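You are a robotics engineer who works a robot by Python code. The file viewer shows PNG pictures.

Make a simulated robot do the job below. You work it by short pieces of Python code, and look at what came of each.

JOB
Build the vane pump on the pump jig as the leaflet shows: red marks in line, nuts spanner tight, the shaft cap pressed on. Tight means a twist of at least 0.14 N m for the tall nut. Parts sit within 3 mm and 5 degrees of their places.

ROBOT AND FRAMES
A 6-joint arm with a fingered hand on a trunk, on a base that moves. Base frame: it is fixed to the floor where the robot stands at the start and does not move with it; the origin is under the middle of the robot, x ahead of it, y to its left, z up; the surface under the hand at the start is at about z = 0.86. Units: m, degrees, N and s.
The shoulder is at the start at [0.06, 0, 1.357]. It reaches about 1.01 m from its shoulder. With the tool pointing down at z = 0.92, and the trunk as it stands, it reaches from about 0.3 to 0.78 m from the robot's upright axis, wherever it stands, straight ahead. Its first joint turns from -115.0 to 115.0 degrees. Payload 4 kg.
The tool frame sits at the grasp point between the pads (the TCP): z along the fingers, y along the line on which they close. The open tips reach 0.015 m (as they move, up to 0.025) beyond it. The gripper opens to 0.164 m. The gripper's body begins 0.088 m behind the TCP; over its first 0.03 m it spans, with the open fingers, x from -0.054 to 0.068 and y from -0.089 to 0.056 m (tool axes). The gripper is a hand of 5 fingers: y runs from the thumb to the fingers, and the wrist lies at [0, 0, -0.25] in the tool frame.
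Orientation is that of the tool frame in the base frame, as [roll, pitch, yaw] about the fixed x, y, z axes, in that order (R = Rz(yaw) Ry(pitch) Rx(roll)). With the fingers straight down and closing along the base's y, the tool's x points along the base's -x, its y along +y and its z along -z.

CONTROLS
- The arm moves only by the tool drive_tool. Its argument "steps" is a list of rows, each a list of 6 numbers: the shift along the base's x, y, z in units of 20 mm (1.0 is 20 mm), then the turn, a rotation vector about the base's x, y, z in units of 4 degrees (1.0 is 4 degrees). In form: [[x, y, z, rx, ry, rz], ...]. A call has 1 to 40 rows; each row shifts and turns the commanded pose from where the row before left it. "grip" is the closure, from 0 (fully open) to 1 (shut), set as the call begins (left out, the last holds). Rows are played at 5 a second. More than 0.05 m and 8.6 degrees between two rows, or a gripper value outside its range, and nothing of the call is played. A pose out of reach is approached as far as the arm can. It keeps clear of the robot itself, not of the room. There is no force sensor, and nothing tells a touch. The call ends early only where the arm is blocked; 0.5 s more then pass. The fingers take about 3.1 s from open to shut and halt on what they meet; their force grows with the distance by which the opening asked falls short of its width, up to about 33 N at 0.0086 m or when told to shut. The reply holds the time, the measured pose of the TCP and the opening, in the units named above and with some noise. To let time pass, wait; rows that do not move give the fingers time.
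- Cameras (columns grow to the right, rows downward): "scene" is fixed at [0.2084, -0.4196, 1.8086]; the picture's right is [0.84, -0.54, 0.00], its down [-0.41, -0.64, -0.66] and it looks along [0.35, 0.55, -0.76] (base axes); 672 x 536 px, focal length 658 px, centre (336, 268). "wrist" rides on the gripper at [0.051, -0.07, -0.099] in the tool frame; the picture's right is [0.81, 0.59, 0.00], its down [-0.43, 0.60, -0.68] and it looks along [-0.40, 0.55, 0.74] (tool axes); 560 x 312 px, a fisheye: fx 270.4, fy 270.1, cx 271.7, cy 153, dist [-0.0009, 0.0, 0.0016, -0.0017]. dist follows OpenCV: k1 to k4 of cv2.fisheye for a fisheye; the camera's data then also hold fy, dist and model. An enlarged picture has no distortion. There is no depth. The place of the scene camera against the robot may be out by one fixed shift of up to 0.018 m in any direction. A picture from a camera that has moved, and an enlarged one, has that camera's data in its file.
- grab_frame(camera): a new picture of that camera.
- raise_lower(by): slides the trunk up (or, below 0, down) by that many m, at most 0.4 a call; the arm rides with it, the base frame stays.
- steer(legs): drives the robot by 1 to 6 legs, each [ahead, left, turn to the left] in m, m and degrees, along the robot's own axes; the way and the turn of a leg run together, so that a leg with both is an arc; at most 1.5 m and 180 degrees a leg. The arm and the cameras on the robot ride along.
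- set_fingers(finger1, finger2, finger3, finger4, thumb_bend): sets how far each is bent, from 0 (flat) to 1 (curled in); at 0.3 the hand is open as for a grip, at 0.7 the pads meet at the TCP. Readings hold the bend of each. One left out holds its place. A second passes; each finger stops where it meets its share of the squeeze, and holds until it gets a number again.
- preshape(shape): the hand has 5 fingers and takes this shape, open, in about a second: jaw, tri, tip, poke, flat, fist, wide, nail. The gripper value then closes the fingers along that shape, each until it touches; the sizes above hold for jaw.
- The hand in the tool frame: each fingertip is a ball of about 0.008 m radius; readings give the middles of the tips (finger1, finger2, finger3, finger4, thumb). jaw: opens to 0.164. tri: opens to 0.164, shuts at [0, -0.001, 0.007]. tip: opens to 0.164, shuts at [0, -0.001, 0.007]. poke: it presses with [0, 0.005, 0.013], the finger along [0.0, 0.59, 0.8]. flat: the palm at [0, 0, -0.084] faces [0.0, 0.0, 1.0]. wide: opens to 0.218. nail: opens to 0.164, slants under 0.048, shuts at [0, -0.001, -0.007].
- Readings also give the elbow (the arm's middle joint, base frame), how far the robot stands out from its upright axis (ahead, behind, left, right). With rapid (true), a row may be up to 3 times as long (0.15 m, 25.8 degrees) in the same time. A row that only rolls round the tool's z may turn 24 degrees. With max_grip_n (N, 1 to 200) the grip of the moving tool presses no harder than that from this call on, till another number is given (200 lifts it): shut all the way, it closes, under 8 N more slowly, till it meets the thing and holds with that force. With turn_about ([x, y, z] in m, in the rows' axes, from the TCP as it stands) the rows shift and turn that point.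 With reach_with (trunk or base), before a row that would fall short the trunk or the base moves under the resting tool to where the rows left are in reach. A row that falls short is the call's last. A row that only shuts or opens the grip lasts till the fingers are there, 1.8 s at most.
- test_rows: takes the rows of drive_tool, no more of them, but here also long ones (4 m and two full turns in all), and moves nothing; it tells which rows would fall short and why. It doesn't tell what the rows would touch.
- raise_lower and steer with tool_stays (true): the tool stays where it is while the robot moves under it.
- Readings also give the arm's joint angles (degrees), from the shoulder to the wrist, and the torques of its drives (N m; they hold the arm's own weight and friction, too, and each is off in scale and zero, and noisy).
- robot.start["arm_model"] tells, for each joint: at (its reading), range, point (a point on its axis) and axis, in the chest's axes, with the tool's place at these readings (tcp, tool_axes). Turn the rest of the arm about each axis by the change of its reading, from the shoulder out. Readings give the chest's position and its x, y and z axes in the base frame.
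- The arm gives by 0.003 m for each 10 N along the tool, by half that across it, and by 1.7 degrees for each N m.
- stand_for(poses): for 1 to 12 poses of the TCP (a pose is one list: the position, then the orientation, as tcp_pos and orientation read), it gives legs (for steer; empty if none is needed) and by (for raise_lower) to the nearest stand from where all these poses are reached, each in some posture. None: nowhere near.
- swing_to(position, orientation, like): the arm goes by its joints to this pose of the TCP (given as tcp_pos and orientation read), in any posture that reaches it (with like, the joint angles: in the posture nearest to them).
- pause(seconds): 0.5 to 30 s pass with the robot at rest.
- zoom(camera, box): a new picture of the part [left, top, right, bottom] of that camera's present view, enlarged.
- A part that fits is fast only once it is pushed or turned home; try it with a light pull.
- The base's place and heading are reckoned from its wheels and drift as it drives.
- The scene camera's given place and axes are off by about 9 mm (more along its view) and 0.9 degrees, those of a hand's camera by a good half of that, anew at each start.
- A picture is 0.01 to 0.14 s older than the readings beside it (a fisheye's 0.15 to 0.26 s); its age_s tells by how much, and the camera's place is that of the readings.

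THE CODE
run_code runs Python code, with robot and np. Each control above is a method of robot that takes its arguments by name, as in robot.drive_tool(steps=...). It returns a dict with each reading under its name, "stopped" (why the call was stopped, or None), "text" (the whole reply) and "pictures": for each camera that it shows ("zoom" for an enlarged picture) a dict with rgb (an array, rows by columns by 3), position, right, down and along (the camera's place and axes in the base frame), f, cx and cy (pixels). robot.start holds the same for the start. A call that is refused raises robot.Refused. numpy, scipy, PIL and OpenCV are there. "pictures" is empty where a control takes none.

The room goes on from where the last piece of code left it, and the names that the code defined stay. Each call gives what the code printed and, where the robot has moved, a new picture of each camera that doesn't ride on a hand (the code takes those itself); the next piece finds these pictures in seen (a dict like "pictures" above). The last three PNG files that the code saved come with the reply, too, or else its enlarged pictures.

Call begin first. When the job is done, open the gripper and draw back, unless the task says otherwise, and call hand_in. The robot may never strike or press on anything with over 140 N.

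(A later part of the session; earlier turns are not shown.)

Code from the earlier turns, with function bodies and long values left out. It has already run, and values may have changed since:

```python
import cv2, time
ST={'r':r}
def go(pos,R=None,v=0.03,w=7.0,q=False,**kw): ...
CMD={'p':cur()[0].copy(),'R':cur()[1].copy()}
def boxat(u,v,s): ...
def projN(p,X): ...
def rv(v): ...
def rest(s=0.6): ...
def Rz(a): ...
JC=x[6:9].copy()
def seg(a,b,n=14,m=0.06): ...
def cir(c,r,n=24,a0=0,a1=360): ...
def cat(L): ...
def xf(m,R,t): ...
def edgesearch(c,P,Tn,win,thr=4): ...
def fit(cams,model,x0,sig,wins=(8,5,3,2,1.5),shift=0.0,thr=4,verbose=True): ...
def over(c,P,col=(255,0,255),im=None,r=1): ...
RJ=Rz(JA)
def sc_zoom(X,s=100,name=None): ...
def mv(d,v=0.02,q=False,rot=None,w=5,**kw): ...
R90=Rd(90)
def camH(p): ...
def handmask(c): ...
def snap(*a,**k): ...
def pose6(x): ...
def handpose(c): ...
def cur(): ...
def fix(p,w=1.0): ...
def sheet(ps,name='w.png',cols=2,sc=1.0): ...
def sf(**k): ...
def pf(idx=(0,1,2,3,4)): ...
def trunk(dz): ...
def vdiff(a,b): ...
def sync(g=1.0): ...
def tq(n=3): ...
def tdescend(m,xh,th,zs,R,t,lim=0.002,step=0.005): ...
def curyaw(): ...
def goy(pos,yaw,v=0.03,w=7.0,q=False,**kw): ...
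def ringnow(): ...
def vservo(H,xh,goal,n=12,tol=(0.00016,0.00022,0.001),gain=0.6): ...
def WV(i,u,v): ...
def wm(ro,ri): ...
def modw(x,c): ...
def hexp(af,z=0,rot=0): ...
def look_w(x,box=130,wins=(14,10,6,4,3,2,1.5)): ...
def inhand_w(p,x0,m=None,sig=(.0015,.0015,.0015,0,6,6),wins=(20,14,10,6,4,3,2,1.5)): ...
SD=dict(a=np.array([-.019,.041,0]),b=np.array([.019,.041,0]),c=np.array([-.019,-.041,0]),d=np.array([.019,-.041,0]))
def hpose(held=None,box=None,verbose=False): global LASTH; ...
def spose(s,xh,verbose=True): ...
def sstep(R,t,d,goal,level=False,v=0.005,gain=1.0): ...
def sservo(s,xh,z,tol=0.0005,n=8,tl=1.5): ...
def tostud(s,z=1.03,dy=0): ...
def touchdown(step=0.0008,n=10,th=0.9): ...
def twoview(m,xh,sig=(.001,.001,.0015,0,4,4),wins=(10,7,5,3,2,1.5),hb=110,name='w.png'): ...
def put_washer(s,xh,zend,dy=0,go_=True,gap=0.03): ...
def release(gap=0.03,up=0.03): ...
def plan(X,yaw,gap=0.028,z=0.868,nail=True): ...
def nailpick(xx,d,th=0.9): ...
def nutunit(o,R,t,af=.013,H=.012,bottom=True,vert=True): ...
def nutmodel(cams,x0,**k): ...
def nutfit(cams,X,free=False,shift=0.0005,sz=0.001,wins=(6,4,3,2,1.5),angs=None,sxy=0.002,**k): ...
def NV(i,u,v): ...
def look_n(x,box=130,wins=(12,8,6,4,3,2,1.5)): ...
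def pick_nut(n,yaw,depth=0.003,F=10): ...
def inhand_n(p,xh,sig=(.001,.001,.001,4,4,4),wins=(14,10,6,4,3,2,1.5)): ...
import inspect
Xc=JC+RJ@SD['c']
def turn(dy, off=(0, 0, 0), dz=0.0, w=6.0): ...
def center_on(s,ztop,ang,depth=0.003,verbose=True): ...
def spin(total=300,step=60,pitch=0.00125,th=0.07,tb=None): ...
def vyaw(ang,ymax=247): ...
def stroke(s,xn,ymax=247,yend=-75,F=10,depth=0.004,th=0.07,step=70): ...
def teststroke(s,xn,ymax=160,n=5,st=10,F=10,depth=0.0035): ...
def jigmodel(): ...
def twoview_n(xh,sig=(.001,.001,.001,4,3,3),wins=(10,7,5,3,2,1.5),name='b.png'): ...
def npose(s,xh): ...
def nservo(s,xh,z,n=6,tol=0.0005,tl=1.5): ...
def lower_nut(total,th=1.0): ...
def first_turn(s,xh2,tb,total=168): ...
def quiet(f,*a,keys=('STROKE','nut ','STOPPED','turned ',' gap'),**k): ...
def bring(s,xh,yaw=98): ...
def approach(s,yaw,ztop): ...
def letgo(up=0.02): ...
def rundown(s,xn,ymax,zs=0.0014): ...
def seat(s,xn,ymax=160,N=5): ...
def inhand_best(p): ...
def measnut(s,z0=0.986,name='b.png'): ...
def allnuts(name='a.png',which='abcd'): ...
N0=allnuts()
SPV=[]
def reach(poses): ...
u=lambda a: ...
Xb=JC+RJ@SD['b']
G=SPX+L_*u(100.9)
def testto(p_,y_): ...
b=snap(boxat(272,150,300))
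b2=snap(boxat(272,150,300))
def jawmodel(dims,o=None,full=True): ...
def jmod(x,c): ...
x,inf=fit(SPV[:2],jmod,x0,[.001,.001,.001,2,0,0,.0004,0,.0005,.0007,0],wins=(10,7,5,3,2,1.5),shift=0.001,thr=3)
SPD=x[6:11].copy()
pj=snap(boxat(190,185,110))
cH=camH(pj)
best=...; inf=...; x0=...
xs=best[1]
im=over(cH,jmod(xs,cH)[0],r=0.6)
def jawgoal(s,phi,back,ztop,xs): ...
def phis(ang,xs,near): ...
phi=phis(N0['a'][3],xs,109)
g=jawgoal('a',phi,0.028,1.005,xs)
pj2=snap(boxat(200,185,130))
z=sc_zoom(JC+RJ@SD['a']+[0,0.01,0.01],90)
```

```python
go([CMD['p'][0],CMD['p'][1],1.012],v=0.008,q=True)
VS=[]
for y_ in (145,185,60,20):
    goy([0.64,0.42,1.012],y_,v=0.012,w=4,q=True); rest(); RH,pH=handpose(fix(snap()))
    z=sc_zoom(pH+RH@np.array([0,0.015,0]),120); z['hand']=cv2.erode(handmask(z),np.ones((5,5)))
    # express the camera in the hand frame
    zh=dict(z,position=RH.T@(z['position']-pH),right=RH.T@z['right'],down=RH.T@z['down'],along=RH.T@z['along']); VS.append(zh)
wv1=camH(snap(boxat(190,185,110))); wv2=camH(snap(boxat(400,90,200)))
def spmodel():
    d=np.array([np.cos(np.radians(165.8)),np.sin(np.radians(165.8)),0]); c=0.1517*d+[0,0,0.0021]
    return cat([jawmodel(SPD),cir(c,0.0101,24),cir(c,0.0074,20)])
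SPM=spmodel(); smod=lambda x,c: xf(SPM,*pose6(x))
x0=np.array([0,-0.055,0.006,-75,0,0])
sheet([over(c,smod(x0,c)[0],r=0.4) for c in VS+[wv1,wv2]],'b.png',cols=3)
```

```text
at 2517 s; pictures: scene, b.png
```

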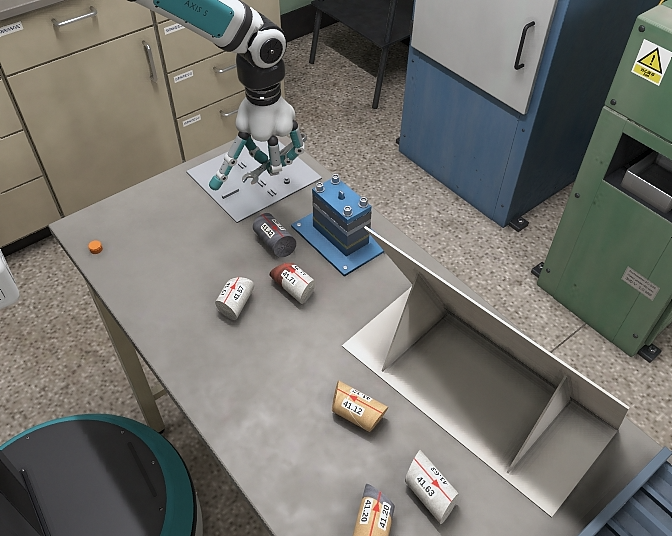

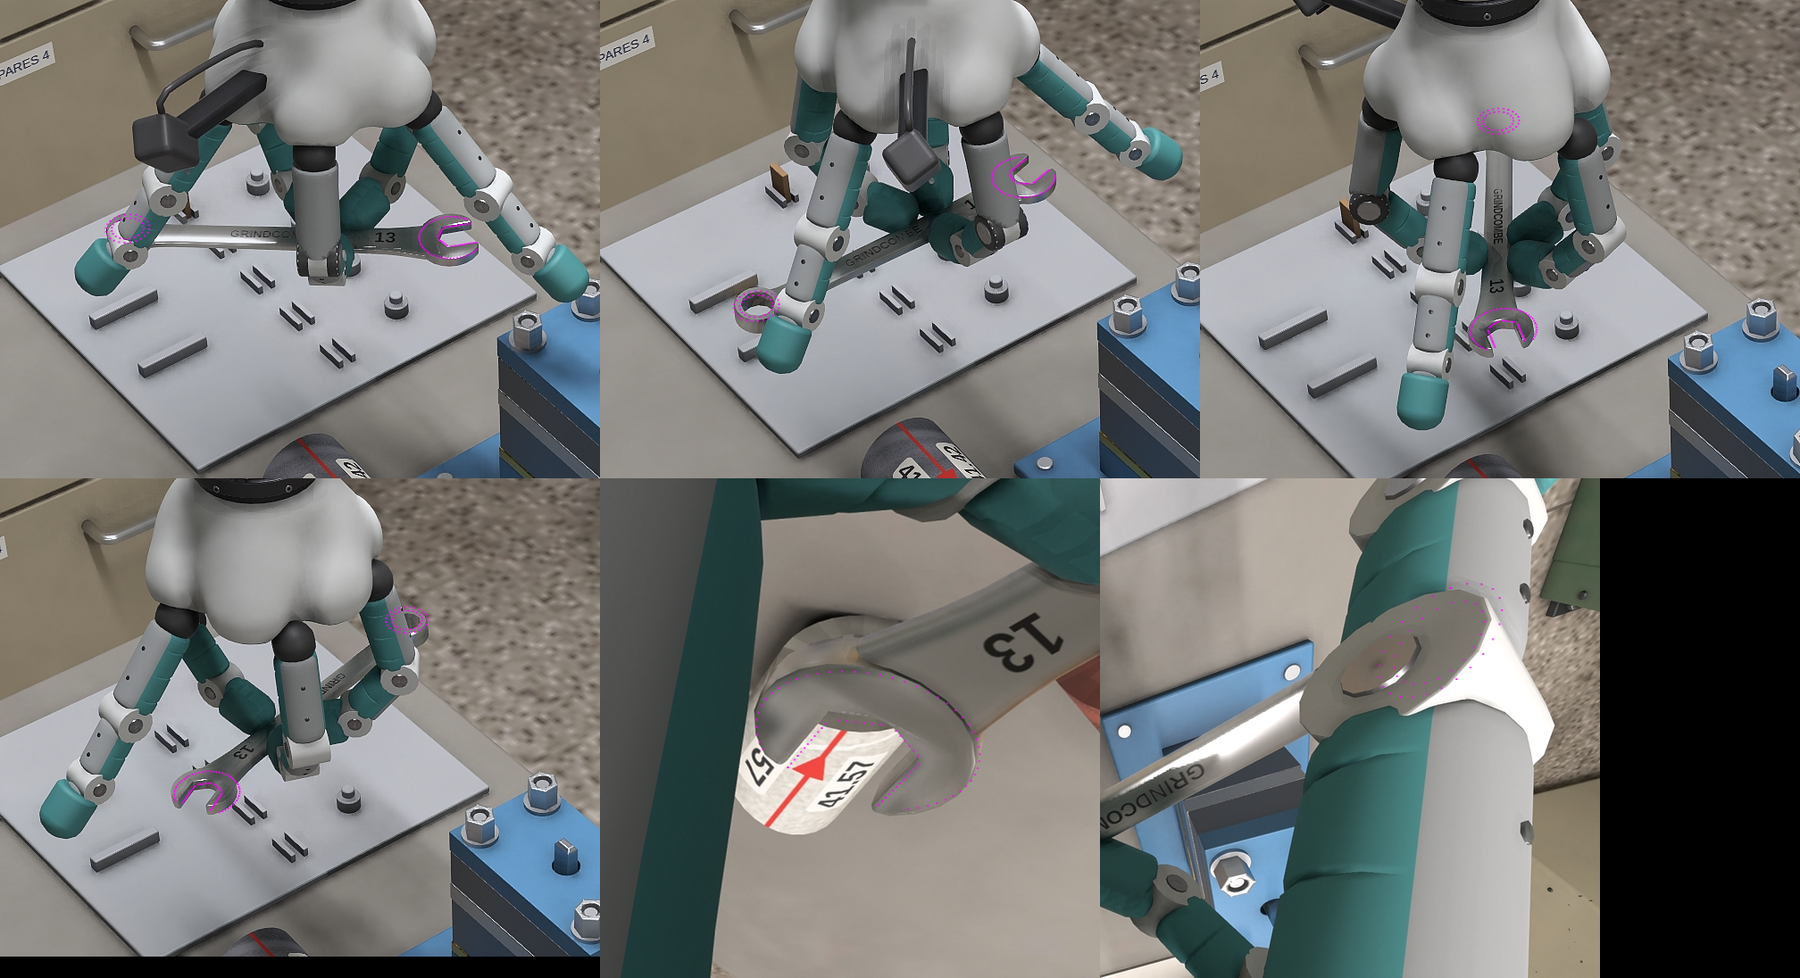

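```python
src=inspect.getsource(fit).replace("def fit(","def fit2(").replace("*shift) for i,c","*c.get('sh',shift)) for i,c"); exec(src)
nj=len(jawmodel(SPD)[0])
def smod2(x,c):
    P,Tn=xf(SPM,*pose6(x)); return (P[:nj],Tn[:nj]) if c['part']=='jaw' else (P[nj:],Tn[nj:])
cams=[dict(VS[0],part='jaw'),dict(VS[1],part='ring'),dict(VS[2],part='jaw'),dict(VS[3],part='jaw'),dict(wv1,part='jaw',sh=1e-5)]
xs,inf=fit2(cams,smod2,np.array([-0.0005,-0.055,0.0055,-75,0,0]),[.002,.002,.002,2,3,2],wins=(7,5,3,2,1.5),shift=0.0008,thr=3)
print((xs[:3]*1000).round(2),xs[3:].round(2),(inf['sd'][:3]*1000).round(2),inf['sd'][3:].round(2),[((a['position']-b['position'])*1000).round(1) for a,b in zip(inf['cams'],cams)])
def crop(c,P,s=110,k=4):
    u_,v_=projN(c,P).mean(0); u0=int(u_-s/2); v0=int(v_-s/2); im=cv2.resize(c['rgb'][max(v0,0):v0+s,max(u0,0):u0+s],None,fx=k,fy=k,interpolation=cv2.INTER_CUBIC); u0=max(u0,0); v0=max(v0,0)
    return over(dict(c,rgb=im,f=c['f']*k,cx=(c['cx']-u0+0.5)*k-0.5,cy=(c['cy']-v0+0.5)*k-0.5),P,r=0.8)
sheet([crop(c,smod2(xs,c)[0]) for c in inf['cams'][:4]]+[over(inf['cams'][4],smod2(xs,cams[4])[0],r=0.7)],'b.png',cols=3)
```

```text
fit [ -0.0007  -0.0549   0.0061 -75.3274   4.0313  -0.5017] n 321/364 med 0.35 inl 0.75
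[ -0.72 -54.95   6.11] [-75.33   4.03  -0.5 ] [0.07 0.12 0.1 ] [0.15 0.1  0.13] [array([-0.5, -0.2, -0.7]), array([ 0.4,  0.7, -0. ]), array([ 0.9, -0.4, -0.2]), array([ 1.5, -0.2, -1.4]), array([-0.,  0.,  0.])]
at 2517 s; pictures: b.png
```

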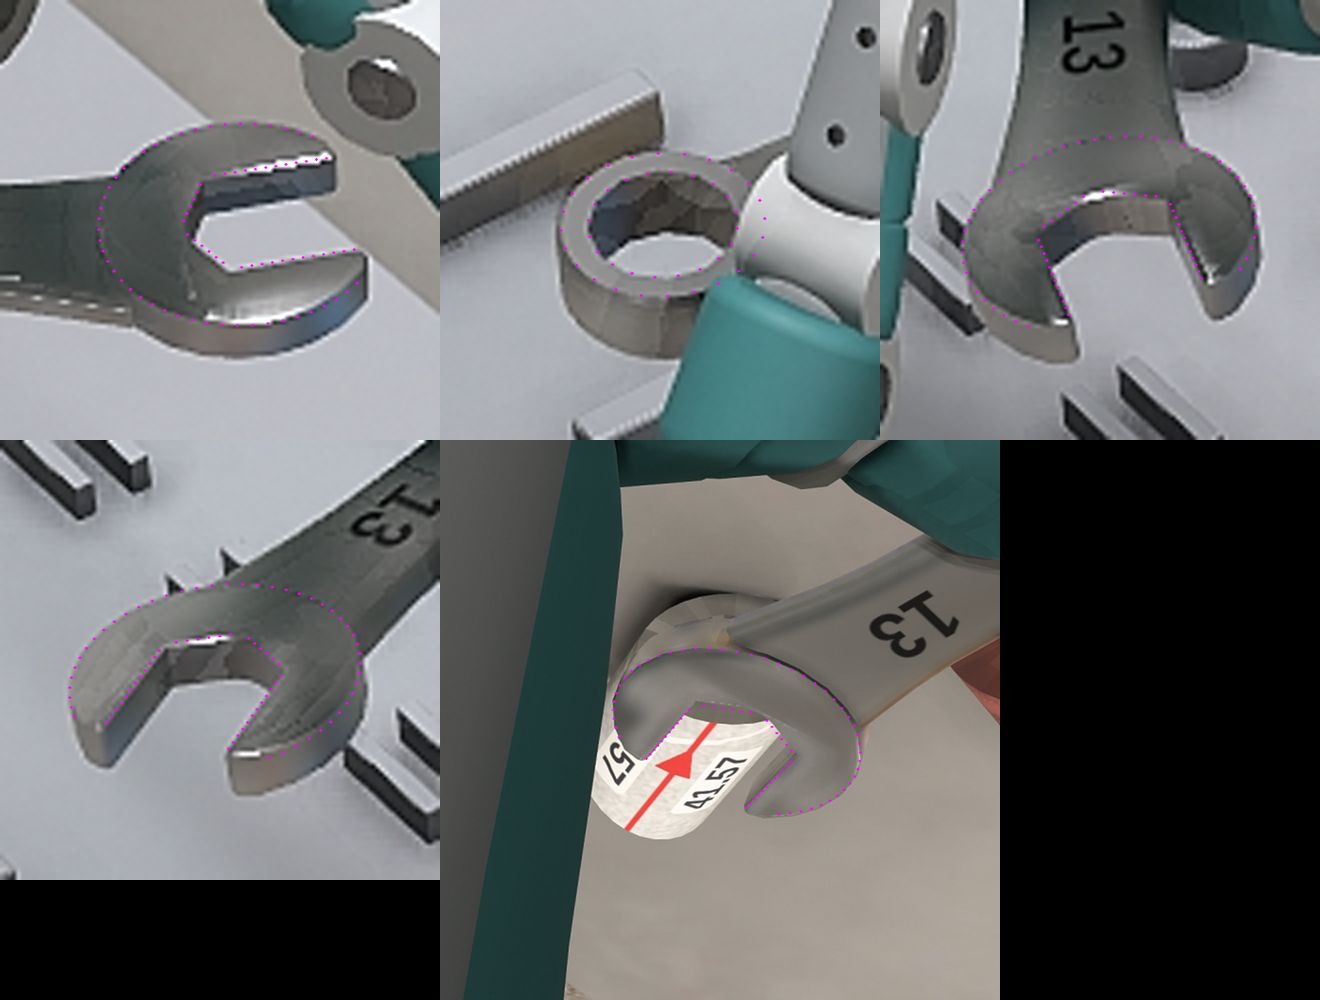

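```python
AM=robot.start['arm_model']
print([k for k in ST['r'].keys()])
def jac(p):
    r=ST['r']; q=np.array(r['joint angles'],float); pts=[np.array(a,float) for a in AM['point']]; ax=[np.array(a,float) for a in AM['axis']]; tcp=np.array(AM['tcp'],float)
    for i in range(7):
        if np.linalg.norm(ax[i])<0.5: continue
        R_=rv(ax[i]/np.linalg.norm(ax[i])*np.radians(q[i]-AM['at'][i]))
        for k in range(i+1,7): pts[k]=pts[i]+R_@(pts[k]-pts[i]); ax[k]=R_@ax[k]
        tcp=pts[i]+R_@(tcp-pts[i])
    pc=p-cur()[0]+tcp
    return np.array([np.r_[np.cross(a,pc-o),a] for a,o in zip(ax,pts)])
def wrench(dt,p):
    "what the robot puts on the thing at p: F (N), M (N m)"
    J=jac(p); sd=np.array([.1,.25,1e3,.2,.03,.04,.012]); pr=np.array([30,30,30,.08,.08,3.])
    A=np.vstack([J/sd[:,None],np.diag(1/pr)]); w=np.linalg.lstsq(A,np.r_[dt/sd,np.zeros(6)],rcond=None)[0]; return w
def sppose(X,jd,back,ztop):
    RH=Rz(jd)@pose6(xs)[0].T; t=np.r_[X[:2],ztop]-back*u(jd); return t-RH@xs[:3],RH@R90
def spgo(X,jd,back,ztop,v=0.008,w=3):
    p_,R_=sppose(X,jd,back,ztop); return go(p_,R_,v=v,w=w,q=True)
def jdir(ang,near): return near+((ang+30-near+30)%60-30)
ZJ=0.9805
def baseline(X,jd,span=24):
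    spgo(X,jd,0,ZJ+0.018,v=0.012); b0=tq(5)
    for a in (span/2,span): spgo(X,jd-a,0,ZJ+0.018)
    b1=tq(5); spgo(X,jd-span/2,0,ZJ+0.018); spgo(X,jd,0,ZJ+0.018); spgo(X,jd,0.022,ZJ+0.018); b2=tq(5); print(b0,b1,b2)
    return lambda a,back=0: b0+(b1-b0)*a/span+(b2-b0)*back/0.022
jd=jdir(N0['b'][3],247); print(jd)
sync(1.0); spgo(Xb,jd,0,1.018,v=0.012,w=4)
BL=baseline(Xb,jd); pf()
z=sc_zoom(Xb+[0,0.01,0.005],90); sheet([snap(boxat(200,185,130)),z],'b.png')
```

```text
['stopped', 'text', 'time', 'tcp_pos', 'orientation', 'finger_gap', 'shape', 'bend', 'fingertips', 'joint angles', 'joint torques', 'elbow', 'trunk travel left (down, up)', 'robot x, y, heading', 'stands out', 'chest position', 'chest axes', 'pictures']
247.86466811718662
[  0.53 -26.95   0.48 -10.59   0.44   0.04   0.23] [  0.58 -27.47   0.47 -10.75   0.48  -0.03   0.22] [  0.66 -27.43   0.45 -10.63   0.44  -0.     0.22]
bend [0.12, 0.73, 0.73, 0.09, 0.61] [104.6 -34.   -3.6] [ 9.5 12.4 -7.5] [-8.5 11.  -8.1] [-108.1  -35.2   -7.2] [  0.1 -13.9  -8. ]
at 2535 s; pictures: scene, b.png
```

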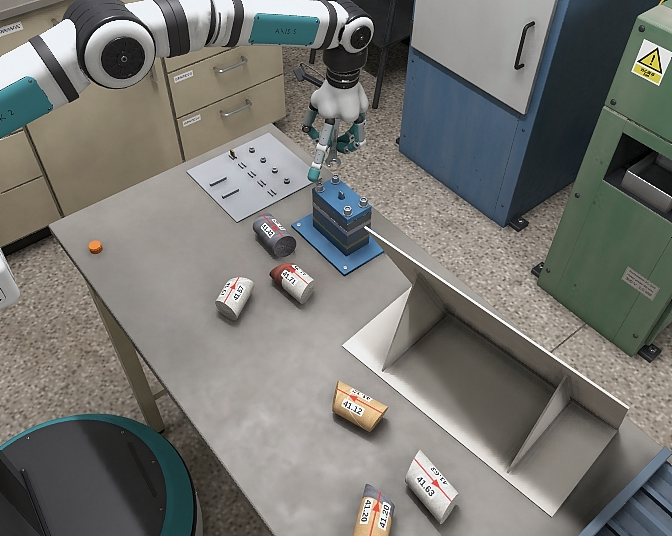

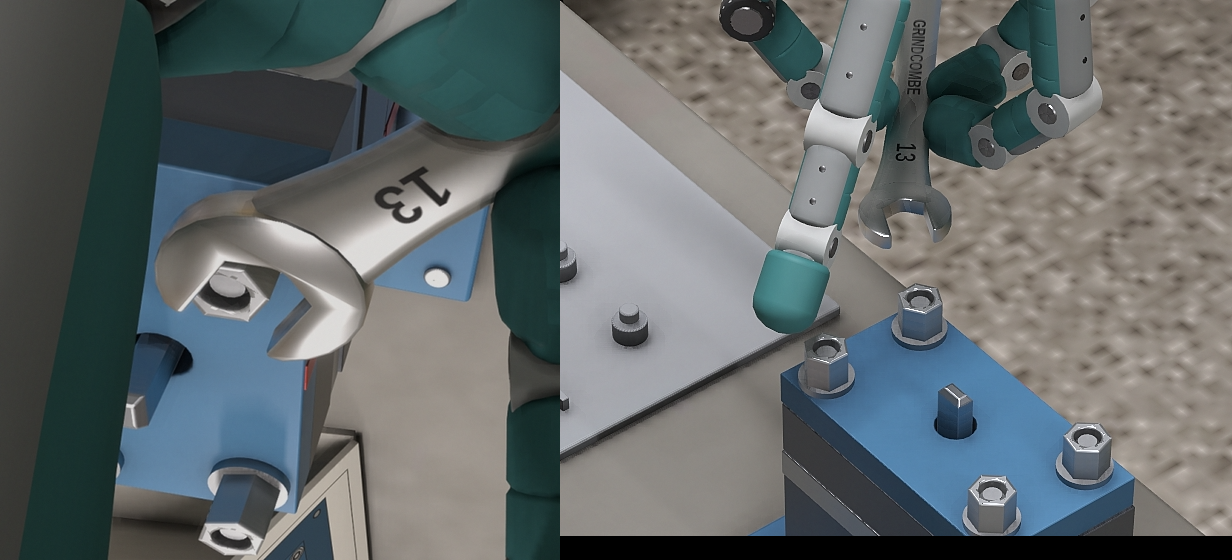

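```python
def spmask(cH):
    w,lt,Rh,cb,th=SPD; e=w*np.tan(np.radians(30)); a=np.radians(np.linspace(33,327,40))
    Q=np.vstack([np.c_[Rh*np.cos(a)-cb,Rh*np.sin(a)],[[lt,-w],[-e,-w],[-2*e,0],[-e,w],[lt,w]]]); d=u(165.8)[:2]; n=np.array([-d[1],d[0]])
    S=np.array([0.012*d+0.0105*n,0.06*d+0.007*n,0.06*d-0.007*n,0.012*d-0.0105*n]); m=np.zeros(cH['rgb'].shape[:2],np.uint8); R_,t_=pose6(xs)
    for Pq in (Q,S):
        for z_ in np.linspace(0,-th,6): cv2.fillPoly(m,[projN(cH,np.c_[Pq,np.full(len(Pq),z_)]@R_.T+t_).round().astype(np.int32)],1)
    return cv2.dilate(m,np.ones((7,7))).astype(np.float32)
def jawpose(s,scene=True,name='b.png',others=True):
    rest(); pz=snap(boxat(205,190,130)); cH=camH(pz); cH['hand']=np.maximum(pz['hand'],spmask(cH)); RH,pH=handpose(fix(pz)); X=JC+RJ@SD[s]
    # thumb link hides the picture's left edge
    cH['hand'][:,:150]=1; cH['kind']='w'; cams=[cH]
    if scene:
        z=sc_zoom(X+[0,0,0.003],90); z['hand']=cv2.erode(handmask(z),np.ones((5,5))); z['kind']='s'; cams.append(z)
    o=pH+RH@cH['position']; L=[]
    for k in ('abcd' if others else s):
        xk=np.r_[(JC+RJ@SD[k])[:2],0.9828,N0[k][3],0,0]; L.append(nutmodel([dict(rgb=cH['rgb'],position=o)],xk)(xk,cH))
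    NP,NT=cat(L); JM=xf(jawmodel(SPD),*pose6(xs))
    def mod(x,c):
        R_=rv(np.radians(x[3:6]))@RH; t_=pH+x[:3]
        return ((NP-t_)@R_,NT@R_) if c['kind']=='w' else xf(JM,R_,t_)
    best=None
    for dx,dy in [(0,0),(.0015,0),(-.0015,0),(0,.0015),(0,-.0015)]:
        x,inf=fit(cams,mod,np.array([dx,dy,0,0,0,0.]),[.0015,.0015,.0008,.15,.15,.3],wins=(10,7,5,3,2,1.5),thr=3,verbose=False); sc=inf['n']*inf['inl']
        if best is None or sc>best[0]: best=(sc,x,inf)
    _,x,inf=best; R_=rv(np.radians(x[3:6]))@RH; t_=pH+x[:3]; Rj=R_@pose6(xs)[0]; tj=t_+R_@xs[:3]; jd_=np.degrees(np.arctan2(Rj[1,0],Rj[0,0]))%360
    d=tj-X; al,la=d@u(jd_),d@u(jd_+90); print('jaw: along %.2f lateral %.2f ztop %.4f dir %.1f tilt'%(al*1000,la*1000,tj[2],jd_),np.degrees(Rj[:2,2]).round(1),'corr',(x[:3]*1000).round(1),'n %d inl %.2f'%(inf['n'],inf['inl']))
    ims=[over(cH,mod(x,cH)[0],r=0.6)]+([crop(z,mod(x,z)[0],s=140)] if scene else []); sheet(ims,name)
    return al,la,tj[2],jd_
mv(0.006*u(jd),v=0.005,q=True)
for i in range(3):
    al,la,zt,j_=jawpose('b')
    if abs(la)<0.0007 and abs(al+0.016)<0.0012: break
    mv((-0.016-al)*u(jd)-la*u(jd+90),v=0.005,q=True)
```

```text
jaw: along -16.25 lateral 0.29 ztop 1.0005 dir 247.9 tilt [ 0.7 -0.2] corr [-0.7  2.1  0.1] n 160 inl 0.70
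at 2536 s; pictures: scene, b.png
```

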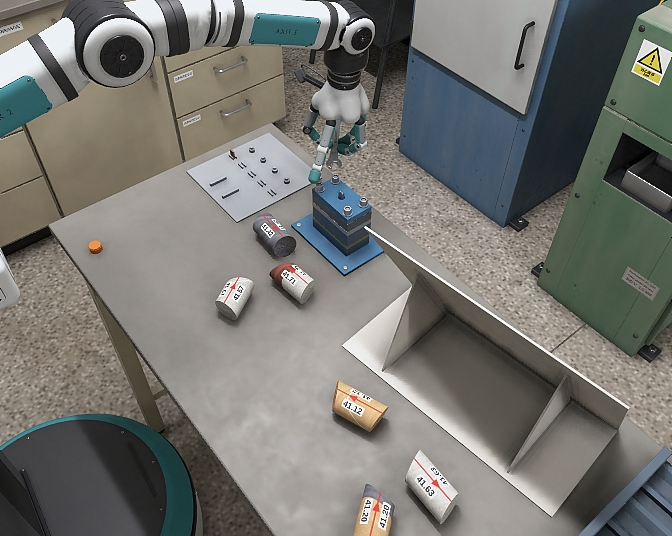

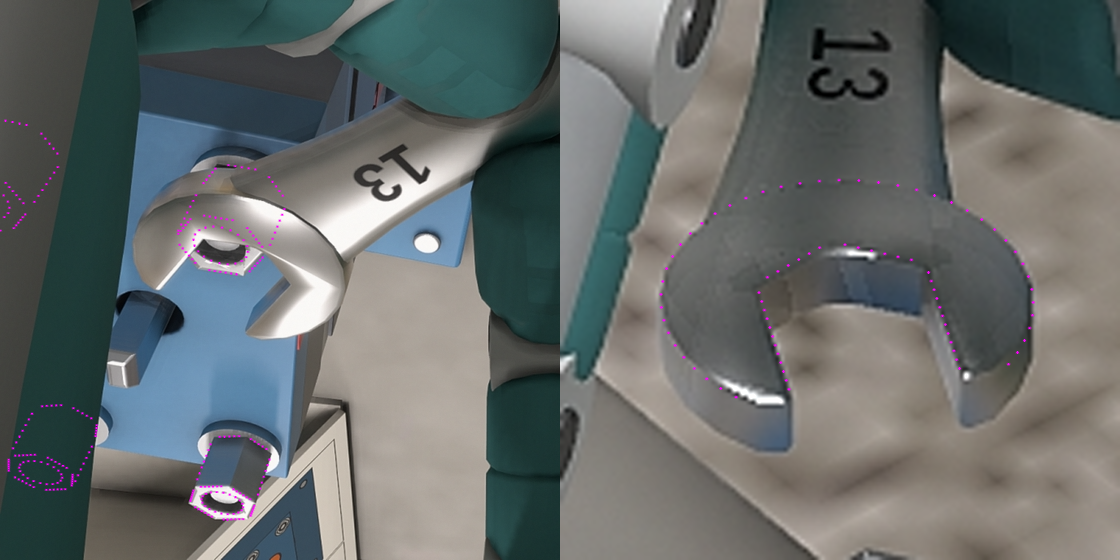

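```python
def feel(BL,a,back,X,n=3):
    t=tq(n); dt=t-BL(a,back); w=wrench(dt,np.r_[X[:2],ZJ-0.003]); return w,dt
def slide_on(s,jd,BL,al,la,scene=True):
    X=JC+RJ@SD[s]; back=-al
    while back>0.0006:
        st=min(0.003,back); mv(st*u(jd)-la*u(jd+90),v=0.004,q=True); la=0; back-=st
        w,dt=feel(BL,0,back,X,2); Fa,Fl=w[:3]@u(jd),w[:3]@u(jd+90); print('  back %.1f  F along %.1f lateral %.1f down %.1f  Mz %.2f'%(back*1000,Fa,Fl,-w[2],w[5]))
        if Fa>3.5: break
    return jawpose(s,scene)
ST['dz']=zt-ZJ; trunk(-ST['dz']/2); trunk(-ST['dz']/2); w,dt=feel(BL,0,0.016,Xb); print(w.round(2),dt.round(2)); pf()
al,la,zt,j_=jawpose('b',name='a.png')
if abs(la)<0.0015 and abs(zt-ZJ)<0.0015:
    al,la,zt,j_=slide_on('b',jd,BL,al,la)
```

```text
[-0.01 -0.08 -0.2   0.02 -0.   -0.  ] [ 0.07  0.1  -0.03  0.1   0.01 -0.01 -0.  ]
bend [0.12, 0.73, 0.73, 0.09, 0.61] [104.6 -34.   -3.6] [ 9.5 12.4 -7.5] [-8.5 11.  -8.1] [-108.1  -35.2   -7.2] [  0.1 -13.9  -8. ]
jaw: along -15.92 lateral -0.17 ztop 0.9806 dir 247.7 tilt [ 0.7 -0.2] corr [-0.   1.7  1.5] n 122 inl 0.82
  back 12.9  F along -0.3 lateral 0.0 down -0.3  Mz -0.01
  back 9.9  F along -0.1 lateral 0.2 down 0.1  Mz -0.01
  back 6.9  F along -0.0 lateral 0.0 down 0.3  Mz 0.03
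  back 3.9  F along 0.0 lateral 0.0 down -0.0  Mz -0.02
  back 0.9  F along -0.1 lateral 0.1 down -0.0  Mz -0.01
  back 0.0  F along 2.3 lateral 0.2 down -0.2  Mz -0.03
jaw: along -0.31 lateral -0.21 ztop 0.9803 dir 248.6 tilt [ 0.5 -0.5] corr [-1.9  2.3  1.7] n 117 inl 0.65
at 2550 s; pictures: scene, a.png, b.png
```

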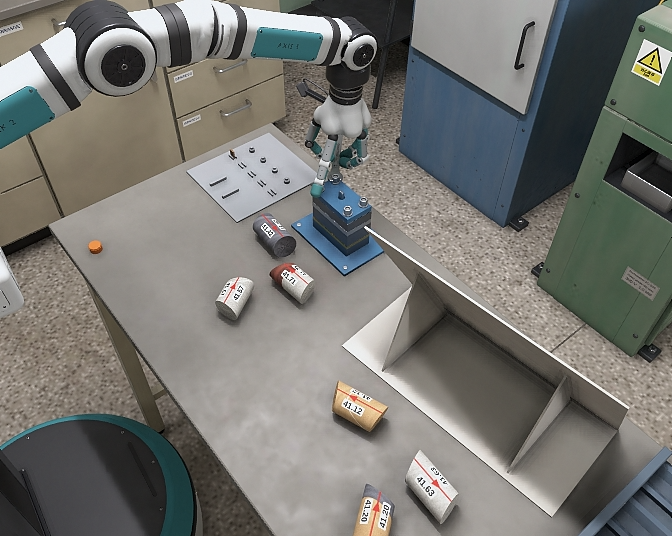

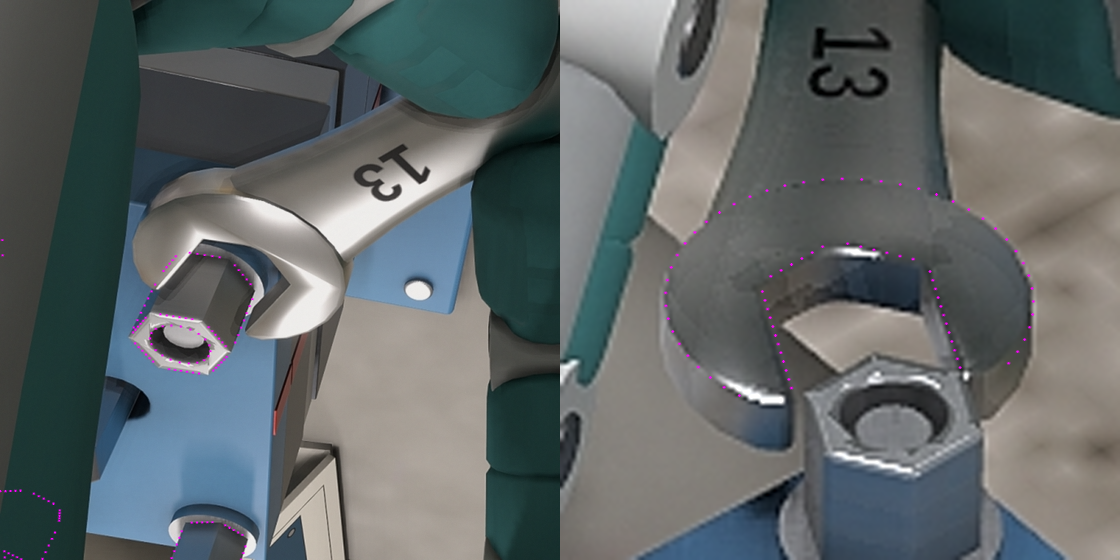

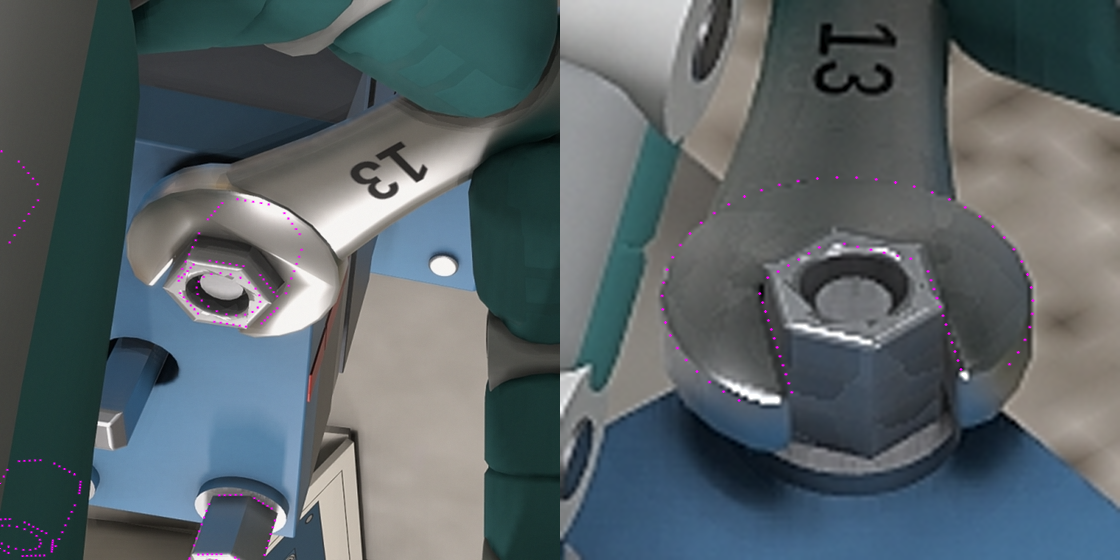

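```python
def nutang(s,a0):
    X=JC+RJ@SD[s]; z=sc_zoom(X+[0,0,0.003],90); z['hand']=cv2.erode(handmask(z),np.ones((5,5)))
    x,inf,mod=quiet(nutfit,[z],np.r_[X[:2],N0[s][2]],sxy=0.00015,sz=0.0002,shift=0,wins=(3,2,1.5),angs=np.arange(a0-15,a0+4,3),bottom=False,vert=False,keys=())
    return x[3],crop(z,mod(x,z)[0],s=120,k=3)
def tighten(s,BL,a=0,lim=0.35,step=3,amax=24,scene=True,an=None):
    X=JC+RJ@SD[s]; an=N0[s][3] if an is None else an; ims=[]
    while a<amax:
        turn(-step,off=xs[:3],w=1.5); a+=step; w,dt=feel(BL,a,0,X,3); j=jd-a
        if scene: an,im=nutang(s,an); ims.append(im)
        else: ims.append(cv2.resize(snap(boxat(205,190,100))['rgb'],(360,360)))
        print('turn %4.1f nut %.1f  twist %.2f  F along %.1f lateral %.1f down %.1f  J7 %.2f'%(a,an,-w[5],w[:3]@u(j),w[:3]@u(j+90),-w[2],dt[6]),np.array(ST['r']['fingertips'])[[1,2,4],:2].ravel()*1000)
        if -w[5]>lim or np.linalg.norm(w[:3])>12: break
    sheet(ims,'a.png',cols=4); return a,an
a_,an=tighten('b',BL,amax=15,lim=0.25)
sheet([snap(boxat(230,170,200))],'b.png')
```

```text
turn  3.0 nut 32.9  twist 0.08  F along 1.4 lateral 1.7 down 0.1  J7 -0.03 [  9.5  12.4  -8.5  11.    0.1 -13.9]
turn  6.0 nut 38.2  twist 0.11  F along 1.8 lateral 1.9 down -0.3  J7 -0.03 [  9.5  12.4  -8.1  10.9   0.1 -13.9]
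turn  9.0 nut 34.7  twist 0.13  F along 1.5 lateral 1.7 down -0.0  J7 0.01 [  9.2  10.   -8.1  10.9   0.1 -13.9]
turn 12.0 nut 29.5  twist 0.13  F along 1.2 lateral 2.2 down 0.2  J7 -0.01 [  9.2  10.   -8.1  10.9   0.1 -13.9]
turn 15.0 nut 26.5  twist 0.13  F along 0.0 lateral 2.2 down 0.0  J7 0.02 [  9.2  10.   -8.1  10.9   0.1 -13.9]
at 2561 s; pictures: scene, a.png, b.png
```

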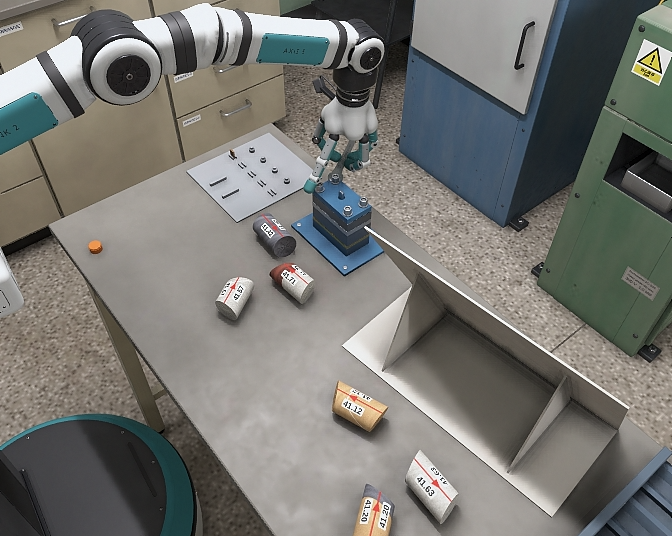

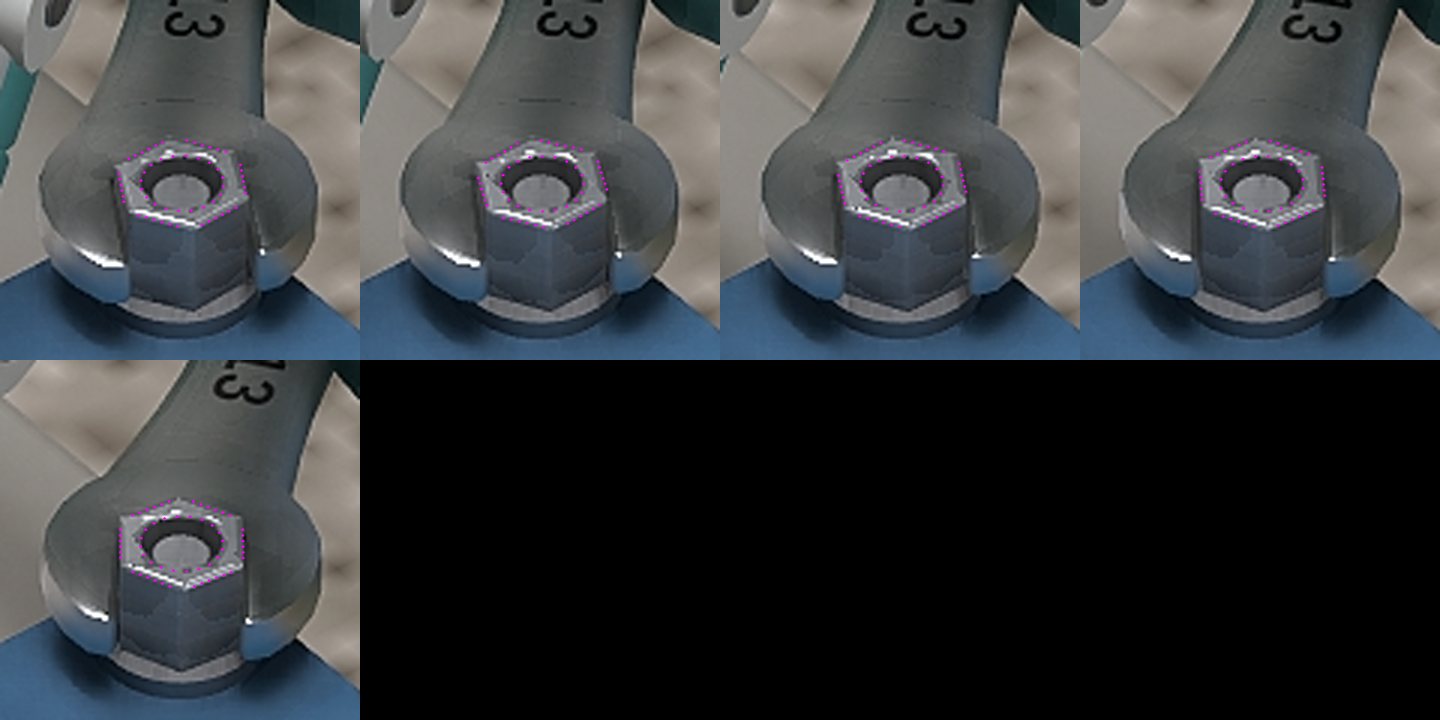

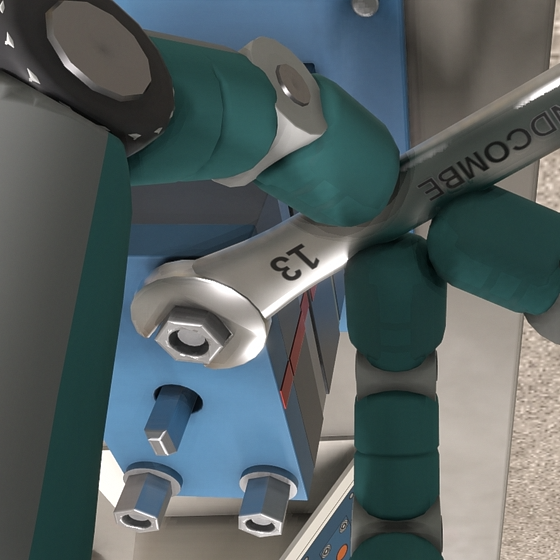

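```python
a_,an=tighten('b',BL,a=a_,amax=45,lim=0.3,step=5,an=an)
sheet([snap(boxat(230,170,200))],'b.png')
```

```text
turn 20.0 nut 22.0  twist 0.20  F along -0.3 lateral 3.1 down -0.2  J7 0.04 [  9.2  10.   -8.1  10.9   0.1 -13.9]
turn 25.0 nut 16.1  twist 0.18  F along 0.8 lateral 2.7 down -0.1  J7 0.03 [  9.2  10.   -8.1  10.9   0.1 -13.9]
turn 30.0 nut 11.4  twist 0.19  F along 0.2 lateral 3.0 down 0.0  J7 0.02 [  9.2  10.   -8.1  10.9   0.1 -13.9]
turn 35.0 nut 4.2  twist 0.21  F along -2.6 lateral 3.5 down 0.7  J7 0.06 [  9.2  10.   -8.2   9.2   0.1 -13.9]
turn 40.0 nut -4.5  twist 0.22  F along 1.0 lateral 3.3 down 0.1  J7 0.03 [  9.2  10.   -8.2   9.2   0.1 -13.9]
turn 45.0 nut -8.1  twist 0.24  F along -2.0 lateral 3.6 down 0.0  J7 0.09 [  9.2  10.   -8.2   9.2   0.1 -13.9]
at 2577 s; pictures: scene, a.png, b.png
```

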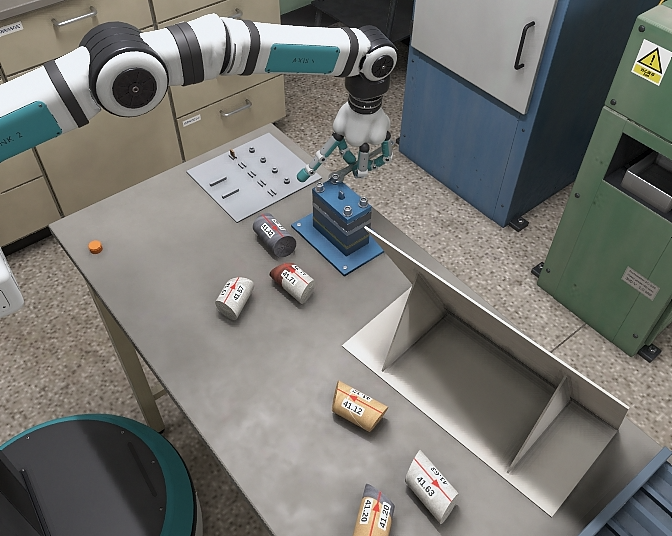

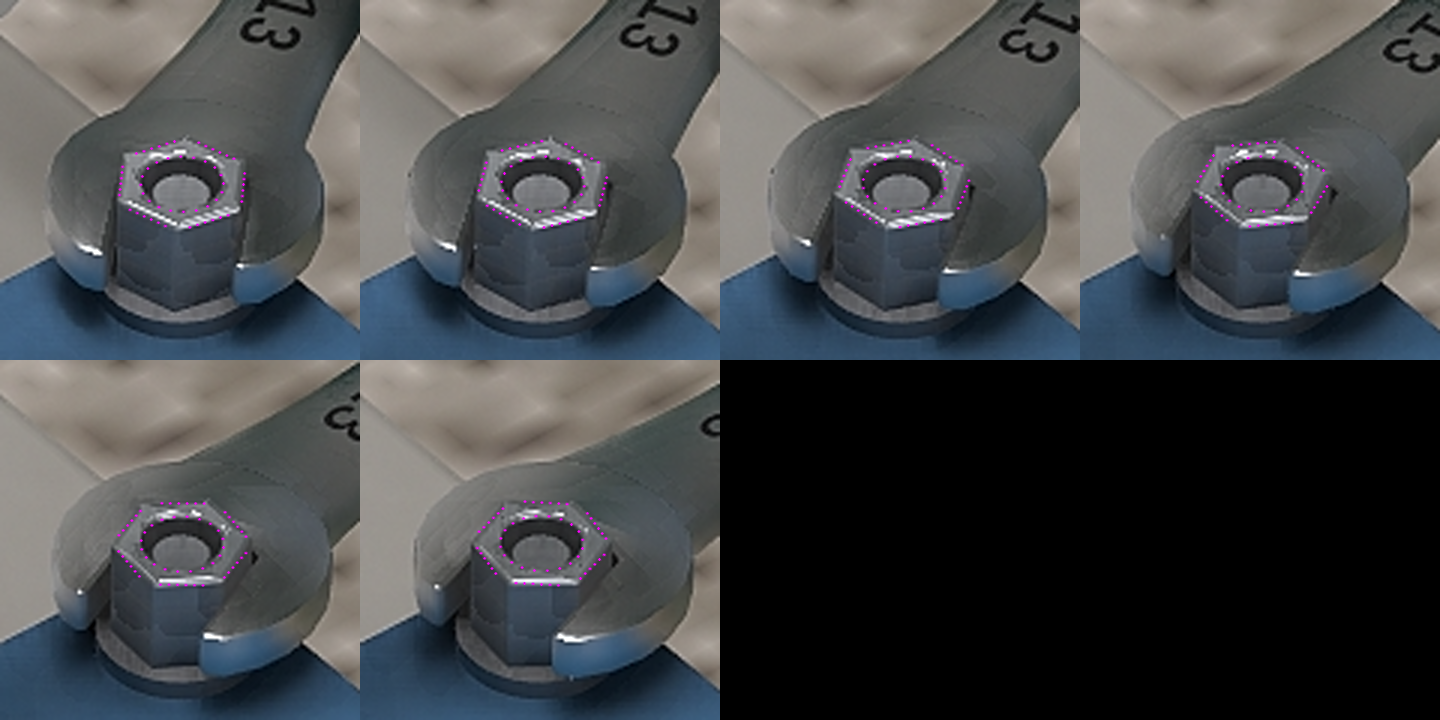

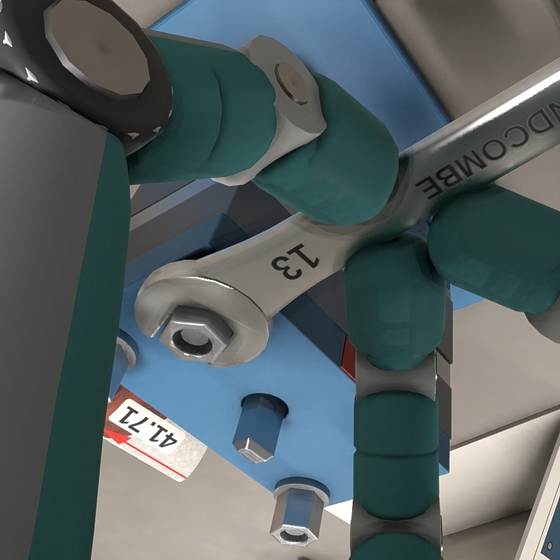

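```python
a_,an=tighten('b',BL,a=a_,amax=60,lim=0.32,step=5,an=an)
def slide_off(s,BL,a,ease=3):
    X=JC+RJ@SD[s]
    for i in range(4):
        turn(1.5,off=xs[:3],w=1.5); a-=1.5; w,dt=feel(BL,a,0,X,3); print(' ease to %.1f twist %.2f'%(a,-w[5]))
        if -w[5]<0.05: break
    for i in range(2):
        mv(-0.004*u(jd-a),v=0.003,q=True); w,dt=feel(BL,a,0,X,2); print(' back',w.round(2))
    trunk(ST['dz']); ST['dz']=0; mv([0,0,0.015],v=0.008,q=True); rest(); pf(); return a
aa=slide_off('b',BL,a_)
N1=allnuts('b.png')
```

```text
turn 50.0 nut -6.6  twist 0.27  F along 2.9 lateral 3.9 down 0.7  J7 0.01 [  9.2  10.   -8.2   9.2   0.1 -15.4]
turn 55.0 nut -12.3  twist 0.28  F along -0.4 lateral 3.9 down 1.4  J7 0.07 [  9.2  10.   -8.2   9.2   0.1 -15.4]
turn 60.0 nut -16.7  twist 0.29  F along 3.4 lateral 3.9 down 0.3  J7 0.03 [ 10.    9.6  -8.2   9.2   0.1 -15.4]
 ease to 58.5 twist 0.15
 ease to 57.0 twist 0.05
 ease to 55.5 twist 0.02
 back [-0.17  0.19 -0.68 -0.05  0.01 -0.04]
 back [-0.04  0.02 -0.32 -0.09  0.01 -0.01]
bend [0.12, 0.73, 0.73, 0.09, 0.61] [104.6 -34.   -3.6] [ 9.7 10.8 -8.2] [-8.  10.1 -7.8] [-108.1  -35.2   -7.2] [ -0.4 -13.4  -8.4]
nut a [-0.06  0.05  1.76] ang 34.3 n 80 inl 0.75
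nut b [-0.1   0.08  1.59] ang 43.7 n 81 inl 0.88
nut c [ 0.1  -0.04  2.01] ang 56.1 n 81 inl 0.69
nut d [ 0.06 -0.03  2.03] ang 54.2 n 85 inl 0.80
at 2596 s; pictures: scene, a.png, b.png
```

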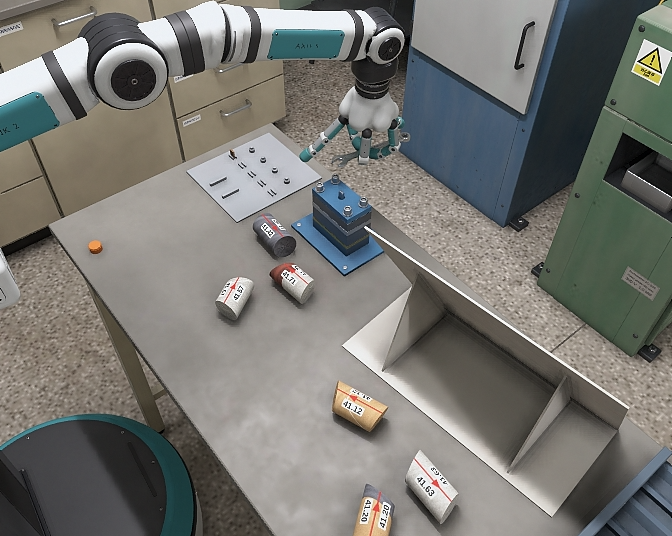

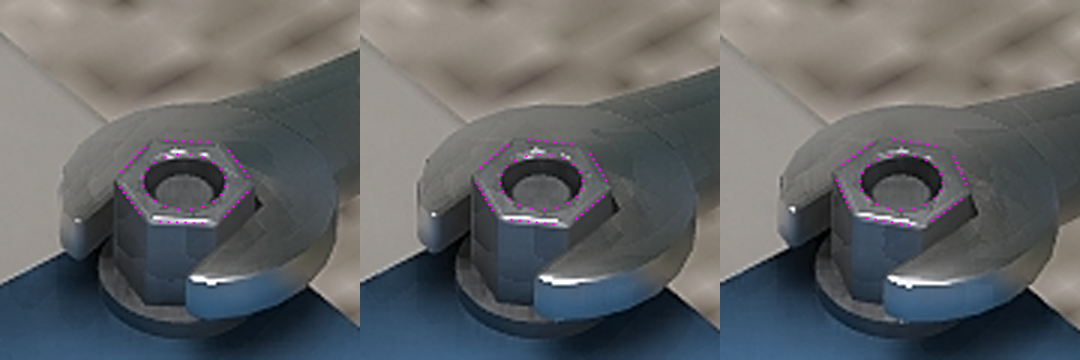

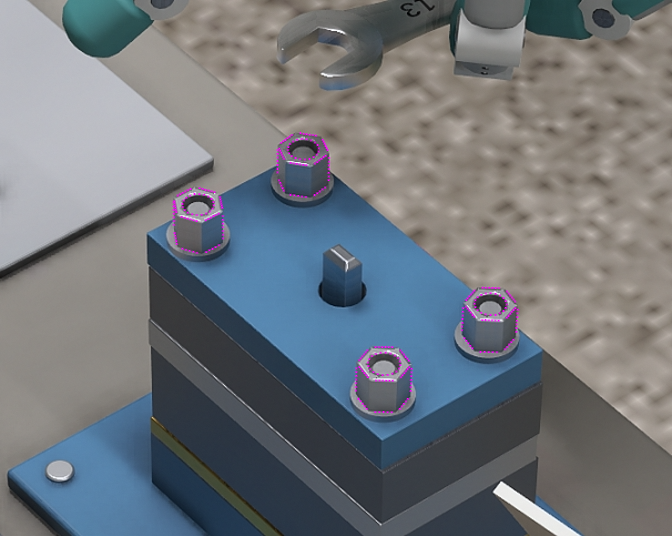

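```python
N0['b']=N1['b']; N0['c'][3]=52.7; N0['d'][3]=52.4; TW={'b':0.29}
def refit_sp():
    global xs
    rest(); cH=camH(snap(boxat(190,185,110))); x,inf=fit([cH],jmod,xs,[.001,.001,.0001,1.5,1.5,.2],wins=(10,7,5,3,2,1.5),thr=3,verbose=False)
    print('jaw in hand',(x[:3]*1000).round(2),x[3:].round(1),'n %d inl %.2f'%(inf['n'],inf['inl']))
    if inf['n']*inf['inl']>35: xs=x
    return over(cH,jmod(x,cH)[0],r=0.6)
# turn in two parts, high over the pump
sync(1.0); spgo(Xb,250,0,1.022,v=0.012,w=4); spgo(JC,315,0.0,1.022,v=0.012,w=4)
jd=jdir(N0['c'][3],383); print(jd); spgo(Xc,jd,0,1.022,v=0.012,w=4); im=refit_sp()
BL=baseline(Xc,jd,span=50); mv(0.006*u(jd),v=0.005,q=True)
def lineup(s,jd,scene):
    for i in range(4):
        al,la,zt,j_=jawpose(s,scene=scene)
        if abs(la)<0.0008 and abs(al+0.016)<0.0015: break
        if i<3: mv((-0.016-al)*u(jd)-la*u(jd+90),v=0.005,q=True)
    return al,la,zt,j_
al,la,zt,j_=lineup('c',jd,False)
sheet([im,sc_zoom(Xc,110)],'a.png')
```

```text
382.7
jaw in hand [ -1.07 -54.91   6.16] [-76.3   3.9  -0.9] n 66 inl 0.77
[  0.43 -22.     0.48  -9.27   0.23  -0.16   0.23] [  0.55 -22.82   0.53  -9.37   0.27   0.     0.22] [  0.44 -21.27   0.44  -9.07   0.22  -0.14   0.22]
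jaw: along -16.64 lateral 5.22 ztop 0.9980 dir 23.0 tilt [0.4 0.7] corr [0.4 1.2 0.8] n 137 inl 0.81
jaw: along -15.68 lateral 0.57 ztop 0.9975 dir 22.6 tilt [0.2 0.6] corr [-0.5  1.9  0.6] n 110 inl 0.81
at 2630 s; pictures: scene, b.png, a.png
```

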